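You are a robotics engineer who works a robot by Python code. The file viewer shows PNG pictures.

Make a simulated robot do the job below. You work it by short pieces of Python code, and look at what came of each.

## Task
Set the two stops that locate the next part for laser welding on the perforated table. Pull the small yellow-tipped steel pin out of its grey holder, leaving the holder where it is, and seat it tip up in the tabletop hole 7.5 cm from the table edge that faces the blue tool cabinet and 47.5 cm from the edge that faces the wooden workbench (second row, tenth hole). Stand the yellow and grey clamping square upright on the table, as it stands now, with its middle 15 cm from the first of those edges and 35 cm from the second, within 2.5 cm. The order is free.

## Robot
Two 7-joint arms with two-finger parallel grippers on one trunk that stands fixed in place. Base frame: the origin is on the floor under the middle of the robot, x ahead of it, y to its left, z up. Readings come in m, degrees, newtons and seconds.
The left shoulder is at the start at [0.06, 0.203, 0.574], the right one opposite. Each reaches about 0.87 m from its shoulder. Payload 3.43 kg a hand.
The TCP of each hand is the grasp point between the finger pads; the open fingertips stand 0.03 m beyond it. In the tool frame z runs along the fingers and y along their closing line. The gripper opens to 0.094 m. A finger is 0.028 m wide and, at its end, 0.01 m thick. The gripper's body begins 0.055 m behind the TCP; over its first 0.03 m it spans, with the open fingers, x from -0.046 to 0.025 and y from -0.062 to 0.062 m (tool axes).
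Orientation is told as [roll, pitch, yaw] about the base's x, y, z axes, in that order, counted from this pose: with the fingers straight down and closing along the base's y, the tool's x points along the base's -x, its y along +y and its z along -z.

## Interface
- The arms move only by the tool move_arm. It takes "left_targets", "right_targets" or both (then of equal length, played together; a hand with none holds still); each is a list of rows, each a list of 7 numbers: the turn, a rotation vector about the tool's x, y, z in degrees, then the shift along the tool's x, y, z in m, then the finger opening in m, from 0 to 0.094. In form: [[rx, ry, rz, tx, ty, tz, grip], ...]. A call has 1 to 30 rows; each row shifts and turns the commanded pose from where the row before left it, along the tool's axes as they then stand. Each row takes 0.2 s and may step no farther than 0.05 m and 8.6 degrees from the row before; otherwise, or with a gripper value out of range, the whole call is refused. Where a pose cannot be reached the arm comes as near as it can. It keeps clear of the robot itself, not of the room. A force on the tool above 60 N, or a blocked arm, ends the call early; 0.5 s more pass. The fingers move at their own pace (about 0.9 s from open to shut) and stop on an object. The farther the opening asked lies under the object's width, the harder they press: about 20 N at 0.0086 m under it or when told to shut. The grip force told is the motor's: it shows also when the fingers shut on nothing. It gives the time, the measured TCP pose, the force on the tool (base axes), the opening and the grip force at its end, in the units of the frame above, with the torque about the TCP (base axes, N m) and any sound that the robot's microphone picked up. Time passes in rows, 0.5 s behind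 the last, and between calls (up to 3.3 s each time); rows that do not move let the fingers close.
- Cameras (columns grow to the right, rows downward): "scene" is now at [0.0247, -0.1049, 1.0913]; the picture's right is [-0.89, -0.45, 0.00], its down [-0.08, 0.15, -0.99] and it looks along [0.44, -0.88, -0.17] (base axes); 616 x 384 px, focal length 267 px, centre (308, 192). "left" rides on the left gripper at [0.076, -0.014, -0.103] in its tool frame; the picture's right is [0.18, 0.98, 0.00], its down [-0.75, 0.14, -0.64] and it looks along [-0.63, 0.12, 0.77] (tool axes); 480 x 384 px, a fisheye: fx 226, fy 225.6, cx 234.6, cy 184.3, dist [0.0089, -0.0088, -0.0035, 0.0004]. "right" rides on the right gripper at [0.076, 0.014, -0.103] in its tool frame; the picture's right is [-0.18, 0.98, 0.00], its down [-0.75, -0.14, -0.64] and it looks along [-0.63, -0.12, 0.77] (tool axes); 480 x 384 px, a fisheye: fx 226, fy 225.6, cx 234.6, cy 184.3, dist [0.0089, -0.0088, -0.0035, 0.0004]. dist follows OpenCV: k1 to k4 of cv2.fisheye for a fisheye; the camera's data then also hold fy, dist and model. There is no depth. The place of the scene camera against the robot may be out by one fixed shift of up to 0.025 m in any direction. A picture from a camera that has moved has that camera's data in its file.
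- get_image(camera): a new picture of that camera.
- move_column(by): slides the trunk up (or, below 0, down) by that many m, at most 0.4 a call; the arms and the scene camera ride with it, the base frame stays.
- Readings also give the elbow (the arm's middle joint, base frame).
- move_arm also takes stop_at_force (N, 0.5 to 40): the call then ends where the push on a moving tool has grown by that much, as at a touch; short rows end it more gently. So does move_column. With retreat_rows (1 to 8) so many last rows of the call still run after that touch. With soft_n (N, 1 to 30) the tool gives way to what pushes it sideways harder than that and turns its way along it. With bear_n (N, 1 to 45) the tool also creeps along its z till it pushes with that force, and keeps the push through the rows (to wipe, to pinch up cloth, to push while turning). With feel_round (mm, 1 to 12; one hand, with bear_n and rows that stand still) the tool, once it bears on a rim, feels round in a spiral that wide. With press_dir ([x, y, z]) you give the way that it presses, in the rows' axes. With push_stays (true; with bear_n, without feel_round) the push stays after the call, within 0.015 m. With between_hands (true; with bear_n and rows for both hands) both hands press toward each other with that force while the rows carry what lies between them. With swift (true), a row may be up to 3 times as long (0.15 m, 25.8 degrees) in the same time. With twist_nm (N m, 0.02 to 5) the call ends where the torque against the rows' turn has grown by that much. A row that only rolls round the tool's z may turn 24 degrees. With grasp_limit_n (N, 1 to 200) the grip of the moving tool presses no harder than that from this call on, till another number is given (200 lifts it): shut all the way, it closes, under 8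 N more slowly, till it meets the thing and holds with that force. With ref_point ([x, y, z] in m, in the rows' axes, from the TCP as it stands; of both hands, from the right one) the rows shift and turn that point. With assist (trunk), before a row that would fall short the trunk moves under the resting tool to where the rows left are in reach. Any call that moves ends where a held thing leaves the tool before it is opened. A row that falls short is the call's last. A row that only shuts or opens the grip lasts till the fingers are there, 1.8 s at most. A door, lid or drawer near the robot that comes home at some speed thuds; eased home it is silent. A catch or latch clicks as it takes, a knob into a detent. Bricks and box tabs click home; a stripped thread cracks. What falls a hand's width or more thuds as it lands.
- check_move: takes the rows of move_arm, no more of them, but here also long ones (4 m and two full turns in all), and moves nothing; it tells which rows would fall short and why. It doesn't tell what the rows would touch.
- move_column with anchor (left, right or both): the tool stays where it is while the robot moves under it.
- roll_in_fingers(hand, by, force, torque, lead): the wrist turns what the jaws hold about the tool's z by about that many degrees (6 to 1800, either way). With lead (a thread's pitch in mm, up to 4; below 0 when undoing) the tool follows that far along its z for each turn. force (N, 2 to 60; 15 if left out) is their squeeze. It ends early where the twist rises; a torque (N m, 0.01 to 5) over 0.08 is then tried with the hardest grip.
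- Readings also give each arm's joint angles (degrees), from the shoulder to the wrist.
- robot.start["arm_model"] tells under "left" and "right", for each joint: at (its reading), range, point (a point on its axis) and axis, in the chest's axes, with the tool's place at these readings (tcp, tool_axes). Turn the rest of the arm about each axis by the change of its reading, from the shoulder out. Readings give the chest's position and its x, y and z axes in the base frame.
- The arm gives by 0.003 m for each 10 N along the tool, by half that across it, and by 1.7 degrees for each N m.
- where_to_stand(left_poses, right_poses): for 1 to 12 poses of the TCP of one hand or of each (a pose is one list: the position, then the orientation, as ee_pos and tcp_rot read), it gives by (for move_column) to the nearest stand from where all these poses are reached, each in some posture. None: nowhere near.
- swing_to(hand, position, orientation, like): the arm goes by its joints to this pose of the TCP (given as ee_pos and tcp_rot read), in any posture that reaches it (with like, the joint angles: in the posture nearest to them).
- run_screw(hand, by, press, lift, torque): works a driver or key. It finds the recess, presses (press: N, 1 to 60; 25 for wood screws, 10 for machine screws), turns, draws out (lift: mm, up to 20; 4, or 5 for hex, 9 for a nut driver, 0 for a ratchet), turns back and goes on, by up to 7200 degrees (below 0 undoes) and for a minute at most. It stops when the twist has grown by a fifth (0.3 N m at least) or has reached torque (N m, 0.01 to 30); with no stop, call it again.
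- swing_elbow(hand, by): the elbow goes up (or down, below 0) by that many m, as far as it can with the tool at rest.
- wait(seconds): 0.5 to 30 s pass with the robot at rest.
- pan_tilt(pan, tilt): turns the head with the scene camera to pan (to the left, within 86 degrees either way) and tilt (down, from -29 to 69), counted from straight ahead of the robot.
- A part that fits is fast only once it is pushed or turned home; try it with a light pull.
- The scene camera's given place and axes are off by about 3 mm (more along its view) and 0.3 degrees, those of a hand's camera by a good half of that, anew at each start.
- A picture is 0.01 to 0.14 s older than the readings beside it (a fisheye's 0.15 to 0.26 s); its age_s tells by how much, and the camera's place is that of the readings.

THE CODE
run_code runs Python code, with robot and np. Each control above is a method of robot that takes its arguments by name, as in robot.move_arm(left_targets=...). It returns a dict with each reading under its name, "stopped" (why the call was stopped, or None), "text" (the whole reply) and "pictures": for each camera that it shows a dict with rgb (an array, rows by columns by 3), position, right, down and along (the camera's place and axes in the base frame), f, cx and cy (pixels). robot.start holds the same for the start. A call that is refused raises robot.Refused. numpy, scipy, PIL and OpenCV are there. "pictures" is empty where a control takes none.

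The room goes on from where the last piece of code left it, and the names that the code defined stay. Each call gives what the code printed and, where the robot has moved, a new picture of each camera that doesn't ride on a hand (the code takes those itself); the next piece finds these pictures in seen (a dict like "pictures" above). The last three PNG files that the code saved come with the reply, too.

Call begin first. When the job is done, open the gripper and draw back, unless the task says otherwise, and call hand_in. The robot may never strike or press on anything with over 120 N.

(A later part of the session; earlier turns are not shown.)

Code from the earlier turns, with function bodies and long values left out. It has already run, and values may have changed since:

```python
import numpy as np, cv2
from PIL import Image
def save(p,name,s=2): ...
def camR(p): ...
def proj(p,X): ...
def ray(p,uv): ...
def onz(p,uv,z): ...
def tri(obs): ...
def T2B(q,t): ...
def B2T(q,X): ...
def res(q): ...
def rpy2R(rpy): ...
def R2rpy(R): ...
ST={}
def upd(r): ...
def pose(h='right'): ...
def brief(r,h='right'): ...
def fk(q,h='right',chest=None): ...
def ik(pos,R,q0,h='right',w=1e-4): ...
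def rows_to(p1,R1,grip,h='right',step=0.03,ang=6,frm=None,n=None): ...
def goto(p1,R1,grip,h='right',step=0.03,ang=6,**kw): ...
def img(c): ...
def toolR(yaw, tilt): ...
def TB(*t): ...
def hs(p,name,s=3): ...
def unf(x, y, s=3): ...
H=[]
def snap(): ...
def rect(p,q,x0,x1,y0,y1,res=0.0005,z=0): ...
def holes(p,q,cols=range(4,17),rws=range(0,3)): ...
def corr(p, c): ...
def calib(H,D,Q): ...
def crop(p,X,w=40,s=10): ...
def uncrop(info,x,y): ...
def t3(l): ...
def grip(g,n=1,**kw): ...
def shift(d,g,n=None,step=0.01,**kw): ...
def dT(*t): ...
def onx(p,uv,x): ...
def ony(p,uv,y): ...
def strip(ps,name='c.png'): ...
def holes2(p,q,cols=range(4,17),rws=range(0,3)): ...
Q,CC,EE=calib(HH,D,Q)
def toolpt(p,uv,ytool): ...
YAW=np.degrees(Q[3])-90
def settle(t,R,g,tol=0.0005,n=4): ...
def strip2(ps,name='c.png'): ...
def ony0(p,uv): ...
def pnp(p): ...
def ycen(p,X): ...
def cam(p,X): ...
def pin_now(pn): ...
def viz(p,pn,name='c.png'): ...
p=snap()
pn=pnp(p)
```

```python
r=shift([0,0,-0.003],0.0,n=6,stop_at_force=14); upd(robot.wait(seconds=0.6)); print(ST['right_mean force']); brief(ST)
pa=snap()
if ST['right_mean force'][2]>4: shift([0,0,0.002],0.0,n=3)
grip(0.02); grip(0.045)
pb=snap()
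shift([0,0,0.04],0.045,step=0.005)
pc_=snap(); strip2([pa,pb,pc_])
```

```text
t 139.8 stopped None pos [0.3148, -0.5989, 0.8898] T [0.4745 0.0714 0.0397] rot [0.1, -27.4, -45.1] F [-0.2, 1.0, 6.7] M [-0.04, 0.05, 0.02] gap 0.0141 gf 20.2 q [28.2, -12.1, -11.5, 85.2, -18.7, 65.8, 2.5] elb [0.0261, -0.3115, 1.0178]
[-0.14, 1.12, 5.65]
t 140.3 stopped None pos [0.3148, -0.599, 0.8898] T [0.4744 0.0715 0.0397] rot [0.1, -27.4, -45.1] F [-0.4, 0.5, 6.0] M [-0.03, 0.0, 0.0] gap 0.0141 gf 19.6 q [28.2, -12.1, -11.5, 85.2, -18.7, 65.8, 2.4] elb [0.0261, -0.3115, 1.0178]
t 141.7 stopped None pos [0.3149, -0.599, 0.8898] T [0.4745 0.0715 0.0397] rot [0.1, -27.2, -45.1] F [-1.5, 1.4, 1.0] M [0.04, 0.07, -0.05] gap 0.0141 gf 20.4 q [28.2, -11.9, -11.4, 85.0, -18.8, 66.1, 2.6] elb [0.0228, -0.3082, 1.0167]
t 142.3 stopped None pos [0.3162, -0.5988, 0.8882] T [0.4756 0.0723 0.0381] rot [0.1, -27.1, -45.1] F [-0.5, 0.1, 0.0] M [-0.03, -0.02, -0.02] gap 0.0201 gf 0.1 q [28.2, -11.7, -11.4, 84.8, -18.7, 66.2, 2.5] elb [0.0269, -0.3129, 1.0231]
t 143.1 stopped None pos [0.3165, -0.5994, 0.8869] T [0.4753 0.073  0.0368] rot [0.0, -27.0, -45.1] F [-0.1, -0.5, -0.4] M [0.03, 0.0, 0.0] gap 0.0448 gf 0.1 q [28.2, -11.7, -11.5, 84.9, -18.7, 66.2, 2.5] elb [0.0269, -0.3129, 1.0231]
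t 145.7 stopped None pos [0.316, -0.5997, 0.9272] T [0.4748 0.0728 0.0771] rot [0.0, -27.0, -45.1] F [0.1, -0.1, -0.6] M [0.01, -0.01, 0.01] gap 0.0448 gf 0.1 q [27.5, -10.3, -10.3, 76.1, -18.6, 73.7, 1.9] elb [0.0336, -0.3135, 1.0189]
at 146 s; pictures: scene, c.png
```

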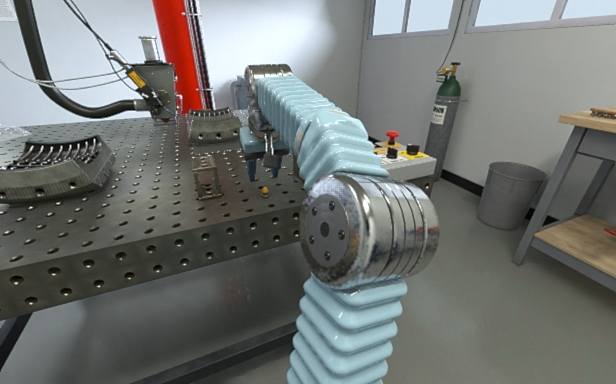

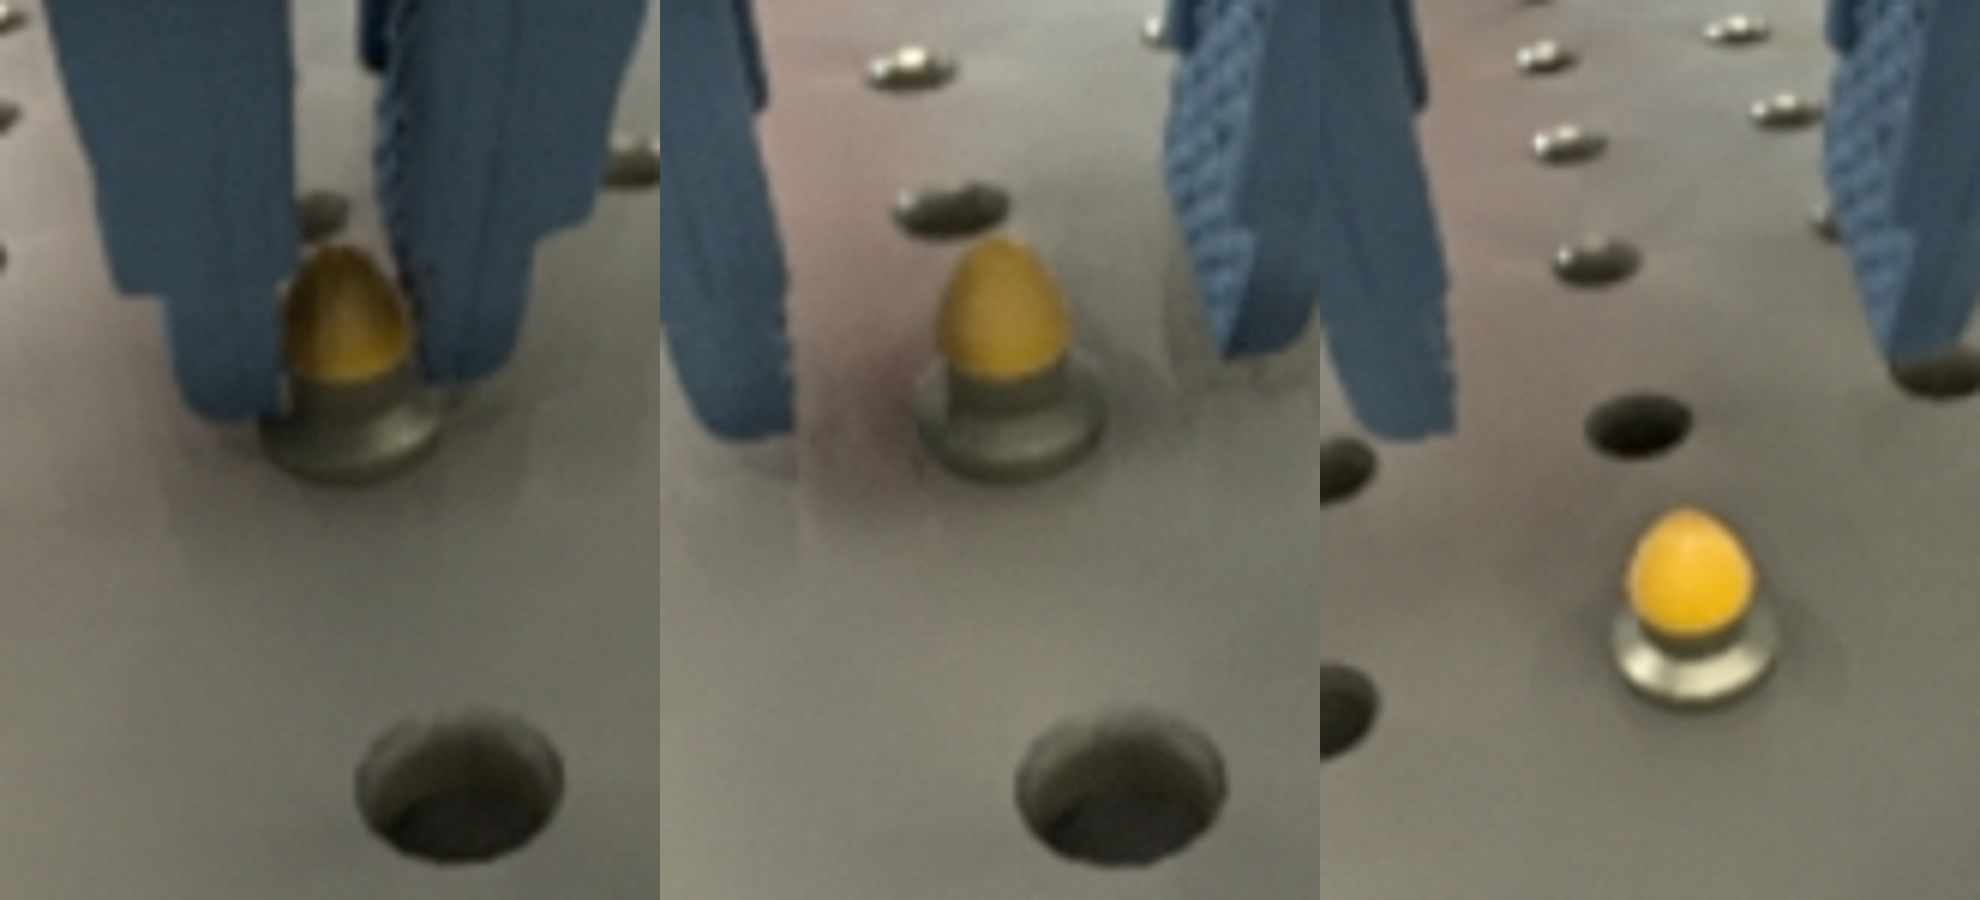

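```python
goto(TB(.47,.0,.14),toolR(YAW,22),0.094,step=0.015); F1=snap(); hs(F1,'h.png')
f1=pnp(F1); f0=pnp(H[-2]); fb=pnp(H[-3])
X,e=tri([(v,ycen(v,TB(.475,.075,.017))) for v in (f1,f0,fb)]); print('pin yellow centre',B2T(Q,X),e)
im,xs,ys=rect(f1,Q,0.15,0.7,-0.03,0.25); Image.fromarray(im).save('r.png')
goto(TB(.55,-.12,.15),toolR(YAW,15),0.094)
goto([0.414,-0.114,0.99],rpy2R([0,0,0]),0.094)
r=upd(robot.swing_elbow(hand='right',by=-0.0)) if False else None
S=img('scene'); save(S,'s.png',3)
```

```text
t 148.2 stopped None pos [0.2603, -0.5509, 0.9916] T [ 0.4699 -0.0011  0.1415] rot [0.1, -22.1, -45.1] F [0.3, 0.0, 0.1] M [-0.01, -0.01, -0.03] gap 0.0938 gf 0.1 q [26.8, -14.8, -5.5, 67.9, -21.0, 92.2, 2.2] elb [0.0116, -0.2998, 1.0217]
28 [ 0.02 -0.01 -0.04 -0.17 -0.71  0.15]
15 [-0.05  0.01  0.05 -0.59 -0.17 -1.03]
10 [-0.05  0.05  0.01  0.84  1.16  0.19]
pin yellow centre [[0.47536064 0.07282859 0.01713699]] [array([0. , 0.1]), array([-0. , -0.1]), array([-0.,  0.])]
t 150.2 stopped None pos [0.2333, -0.4087, 0.9993] T [ 0.5512 -0.1208  0.1492] rot [-0.2, -15.4, -45.0] F [0.5, 0.1, 0.1] M [0.0, 0.04, 0.04] gap 0.0938 gf 0.1 q [26.2, -26.2, 12.3, 81.2, -21.8, 103.8, 19.5] elb [-0.0435, -0.2563, 1.0181]
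t 154.5 stopped None pos [0.4091, -0.1226, 0.9909] T [ 0.8778 -0.1989  0.1408] rot [0.3, -0.4, -1.0] F [1.2, 0.0, 0.3] M [0.01, 0.0, 0.0] gap 0.0938 gf 0.1 q [-68.4, 22.9, -55.9, 55.8, -0.7, 115.3, 14.7] elb [0.1415, -0.1882, 1.027]
at 154 s; pictures: scene, h.png, r.png, s.png
```

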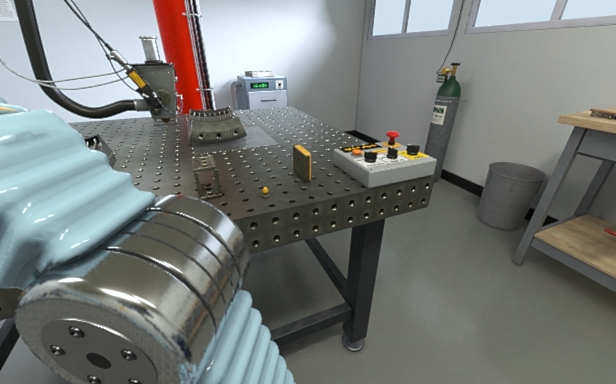

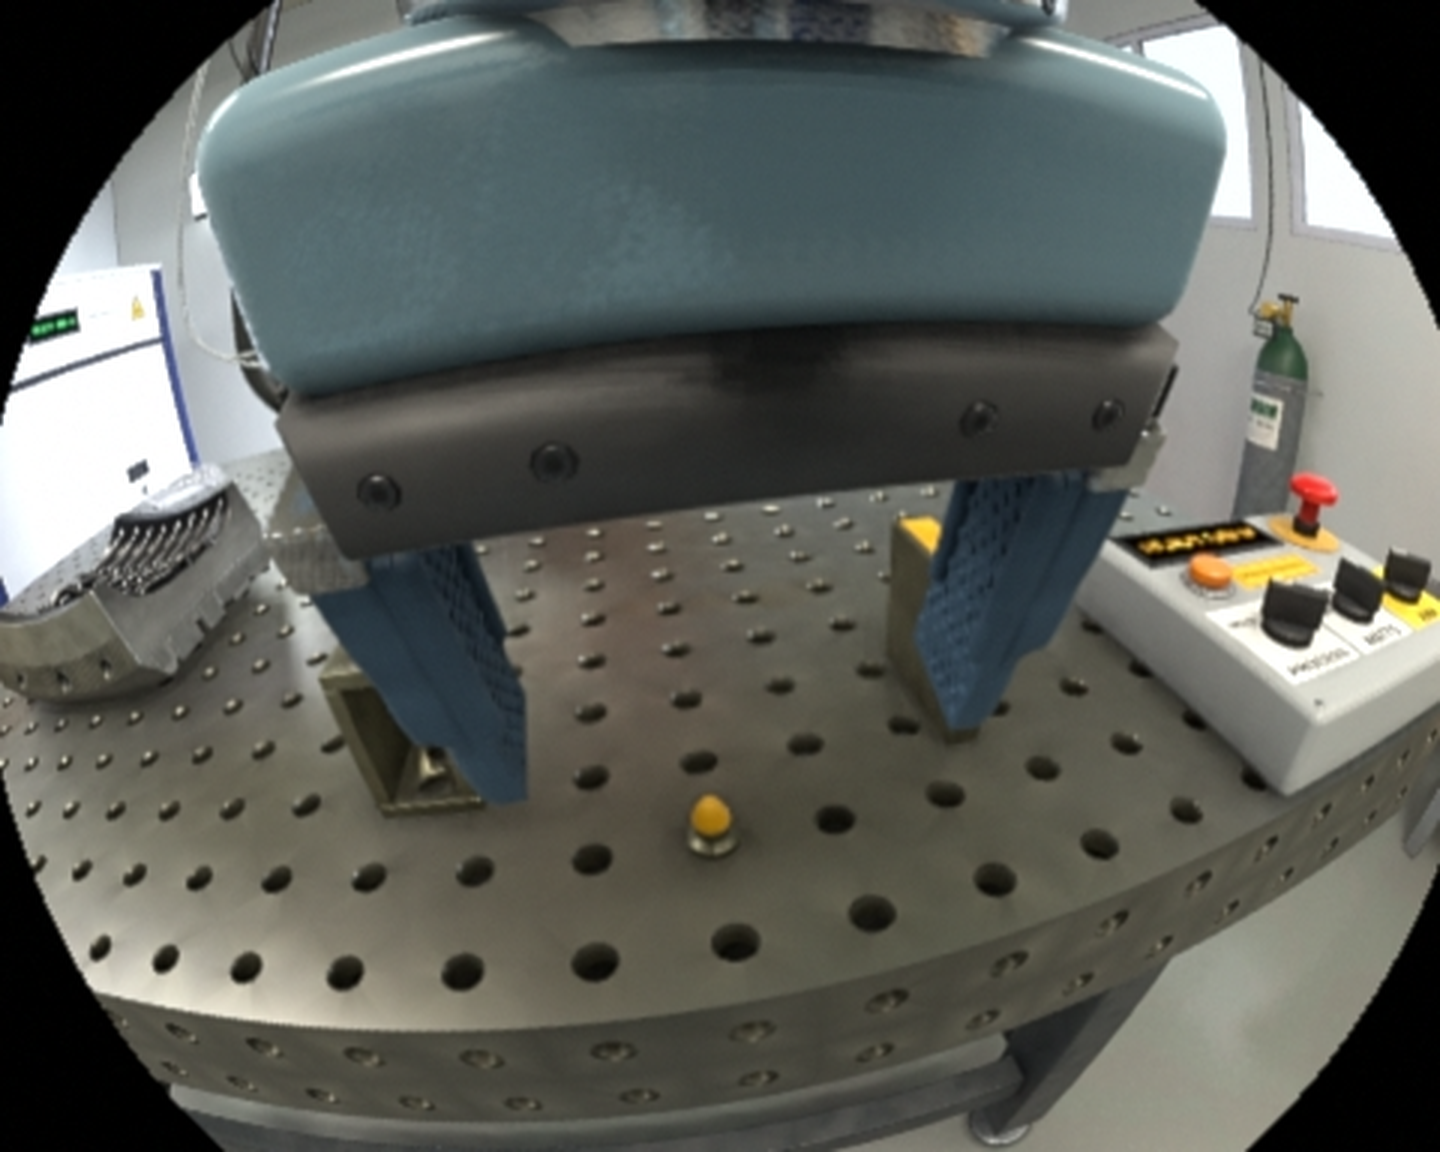

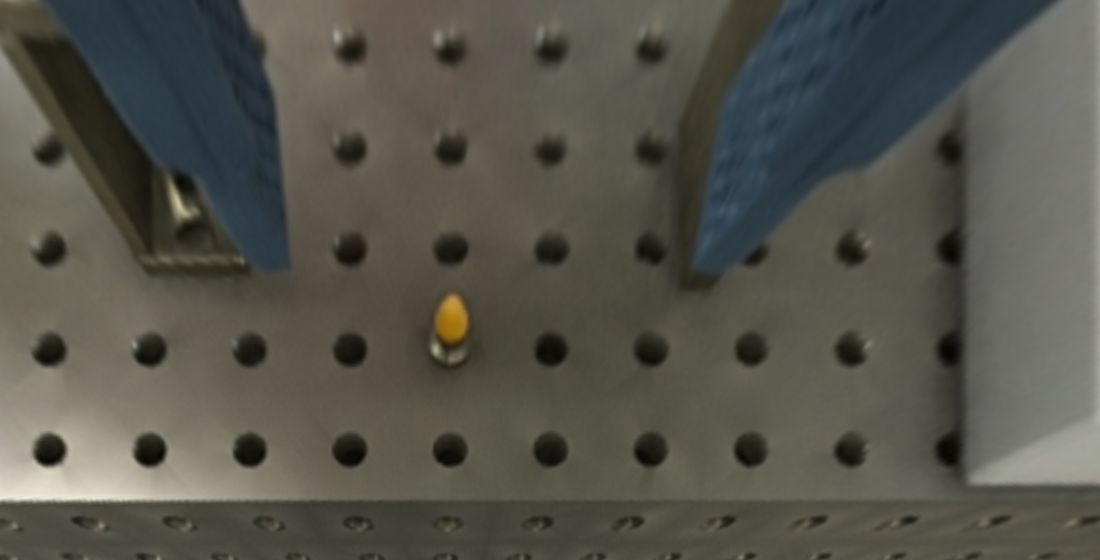

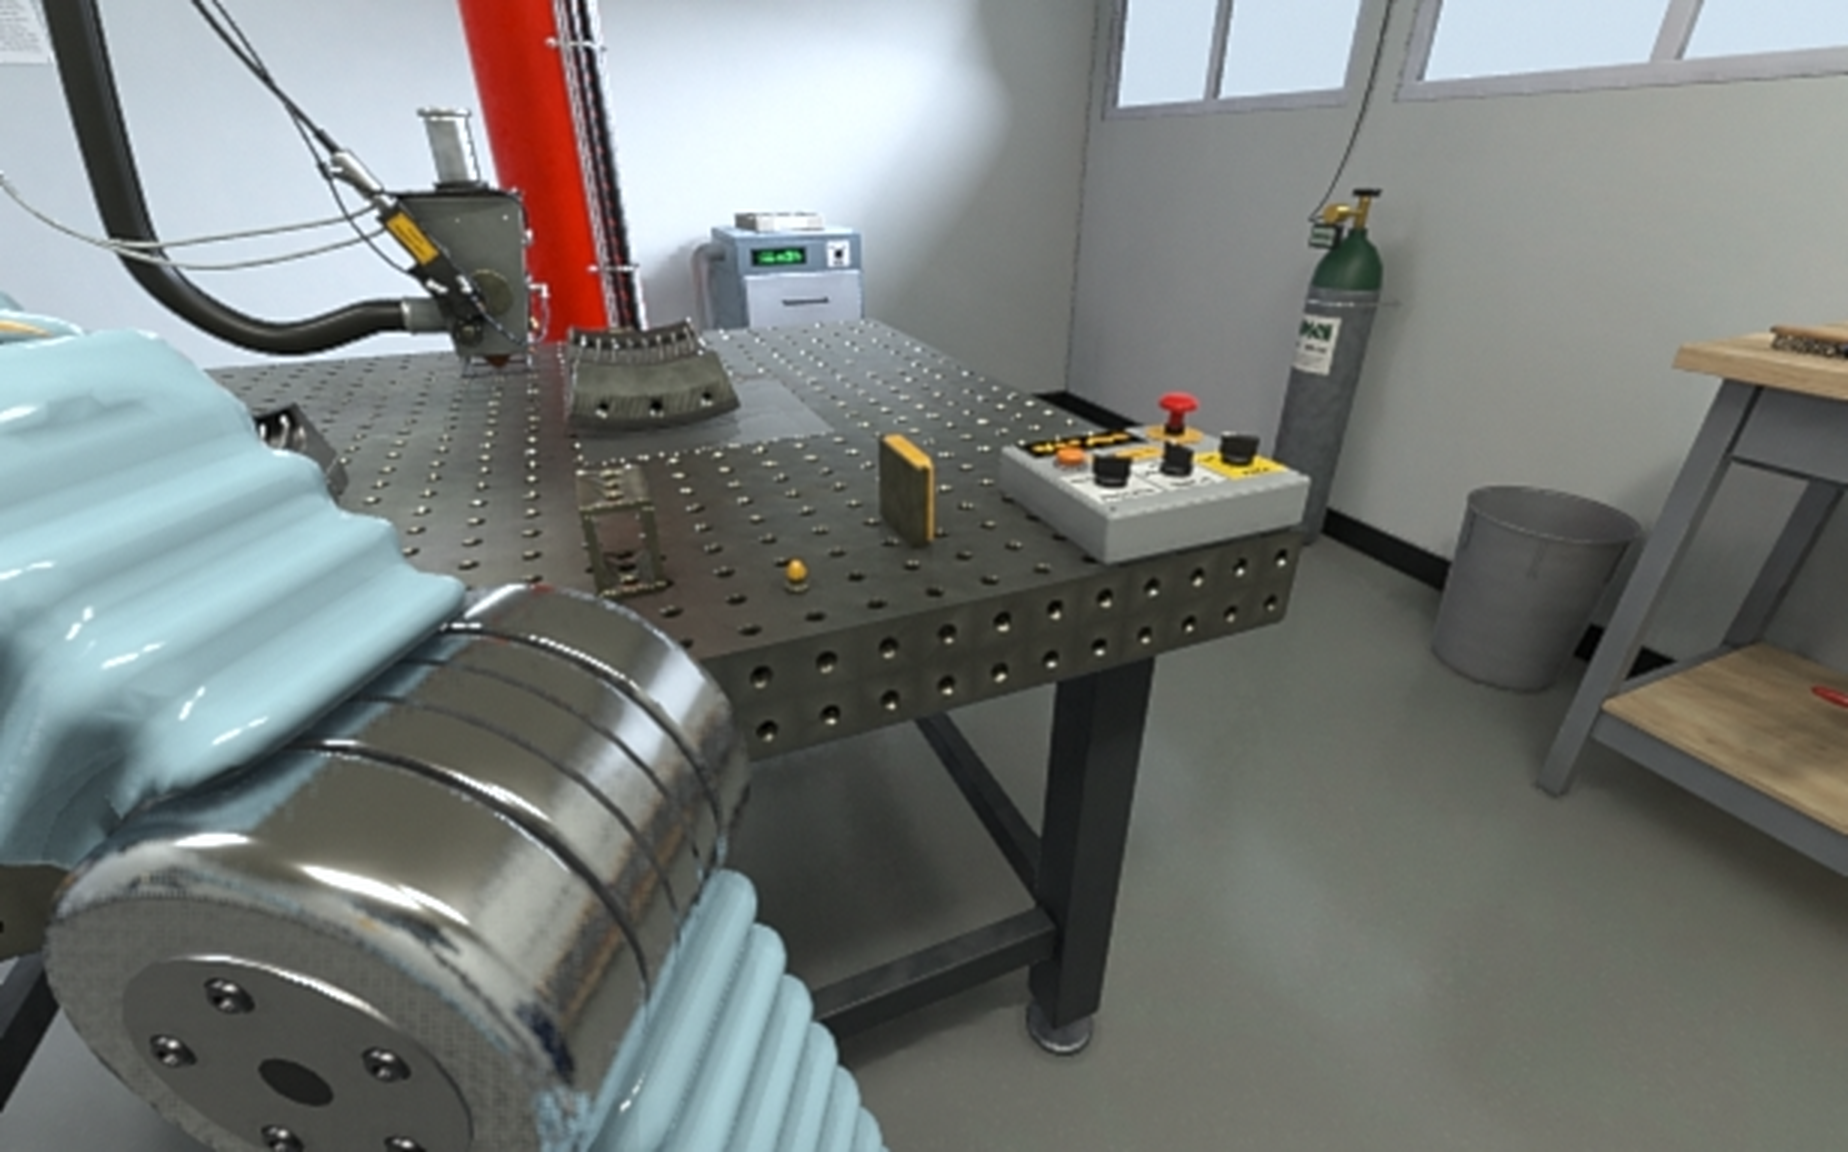

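Request:
hand_in()

```text
Handed in.
```

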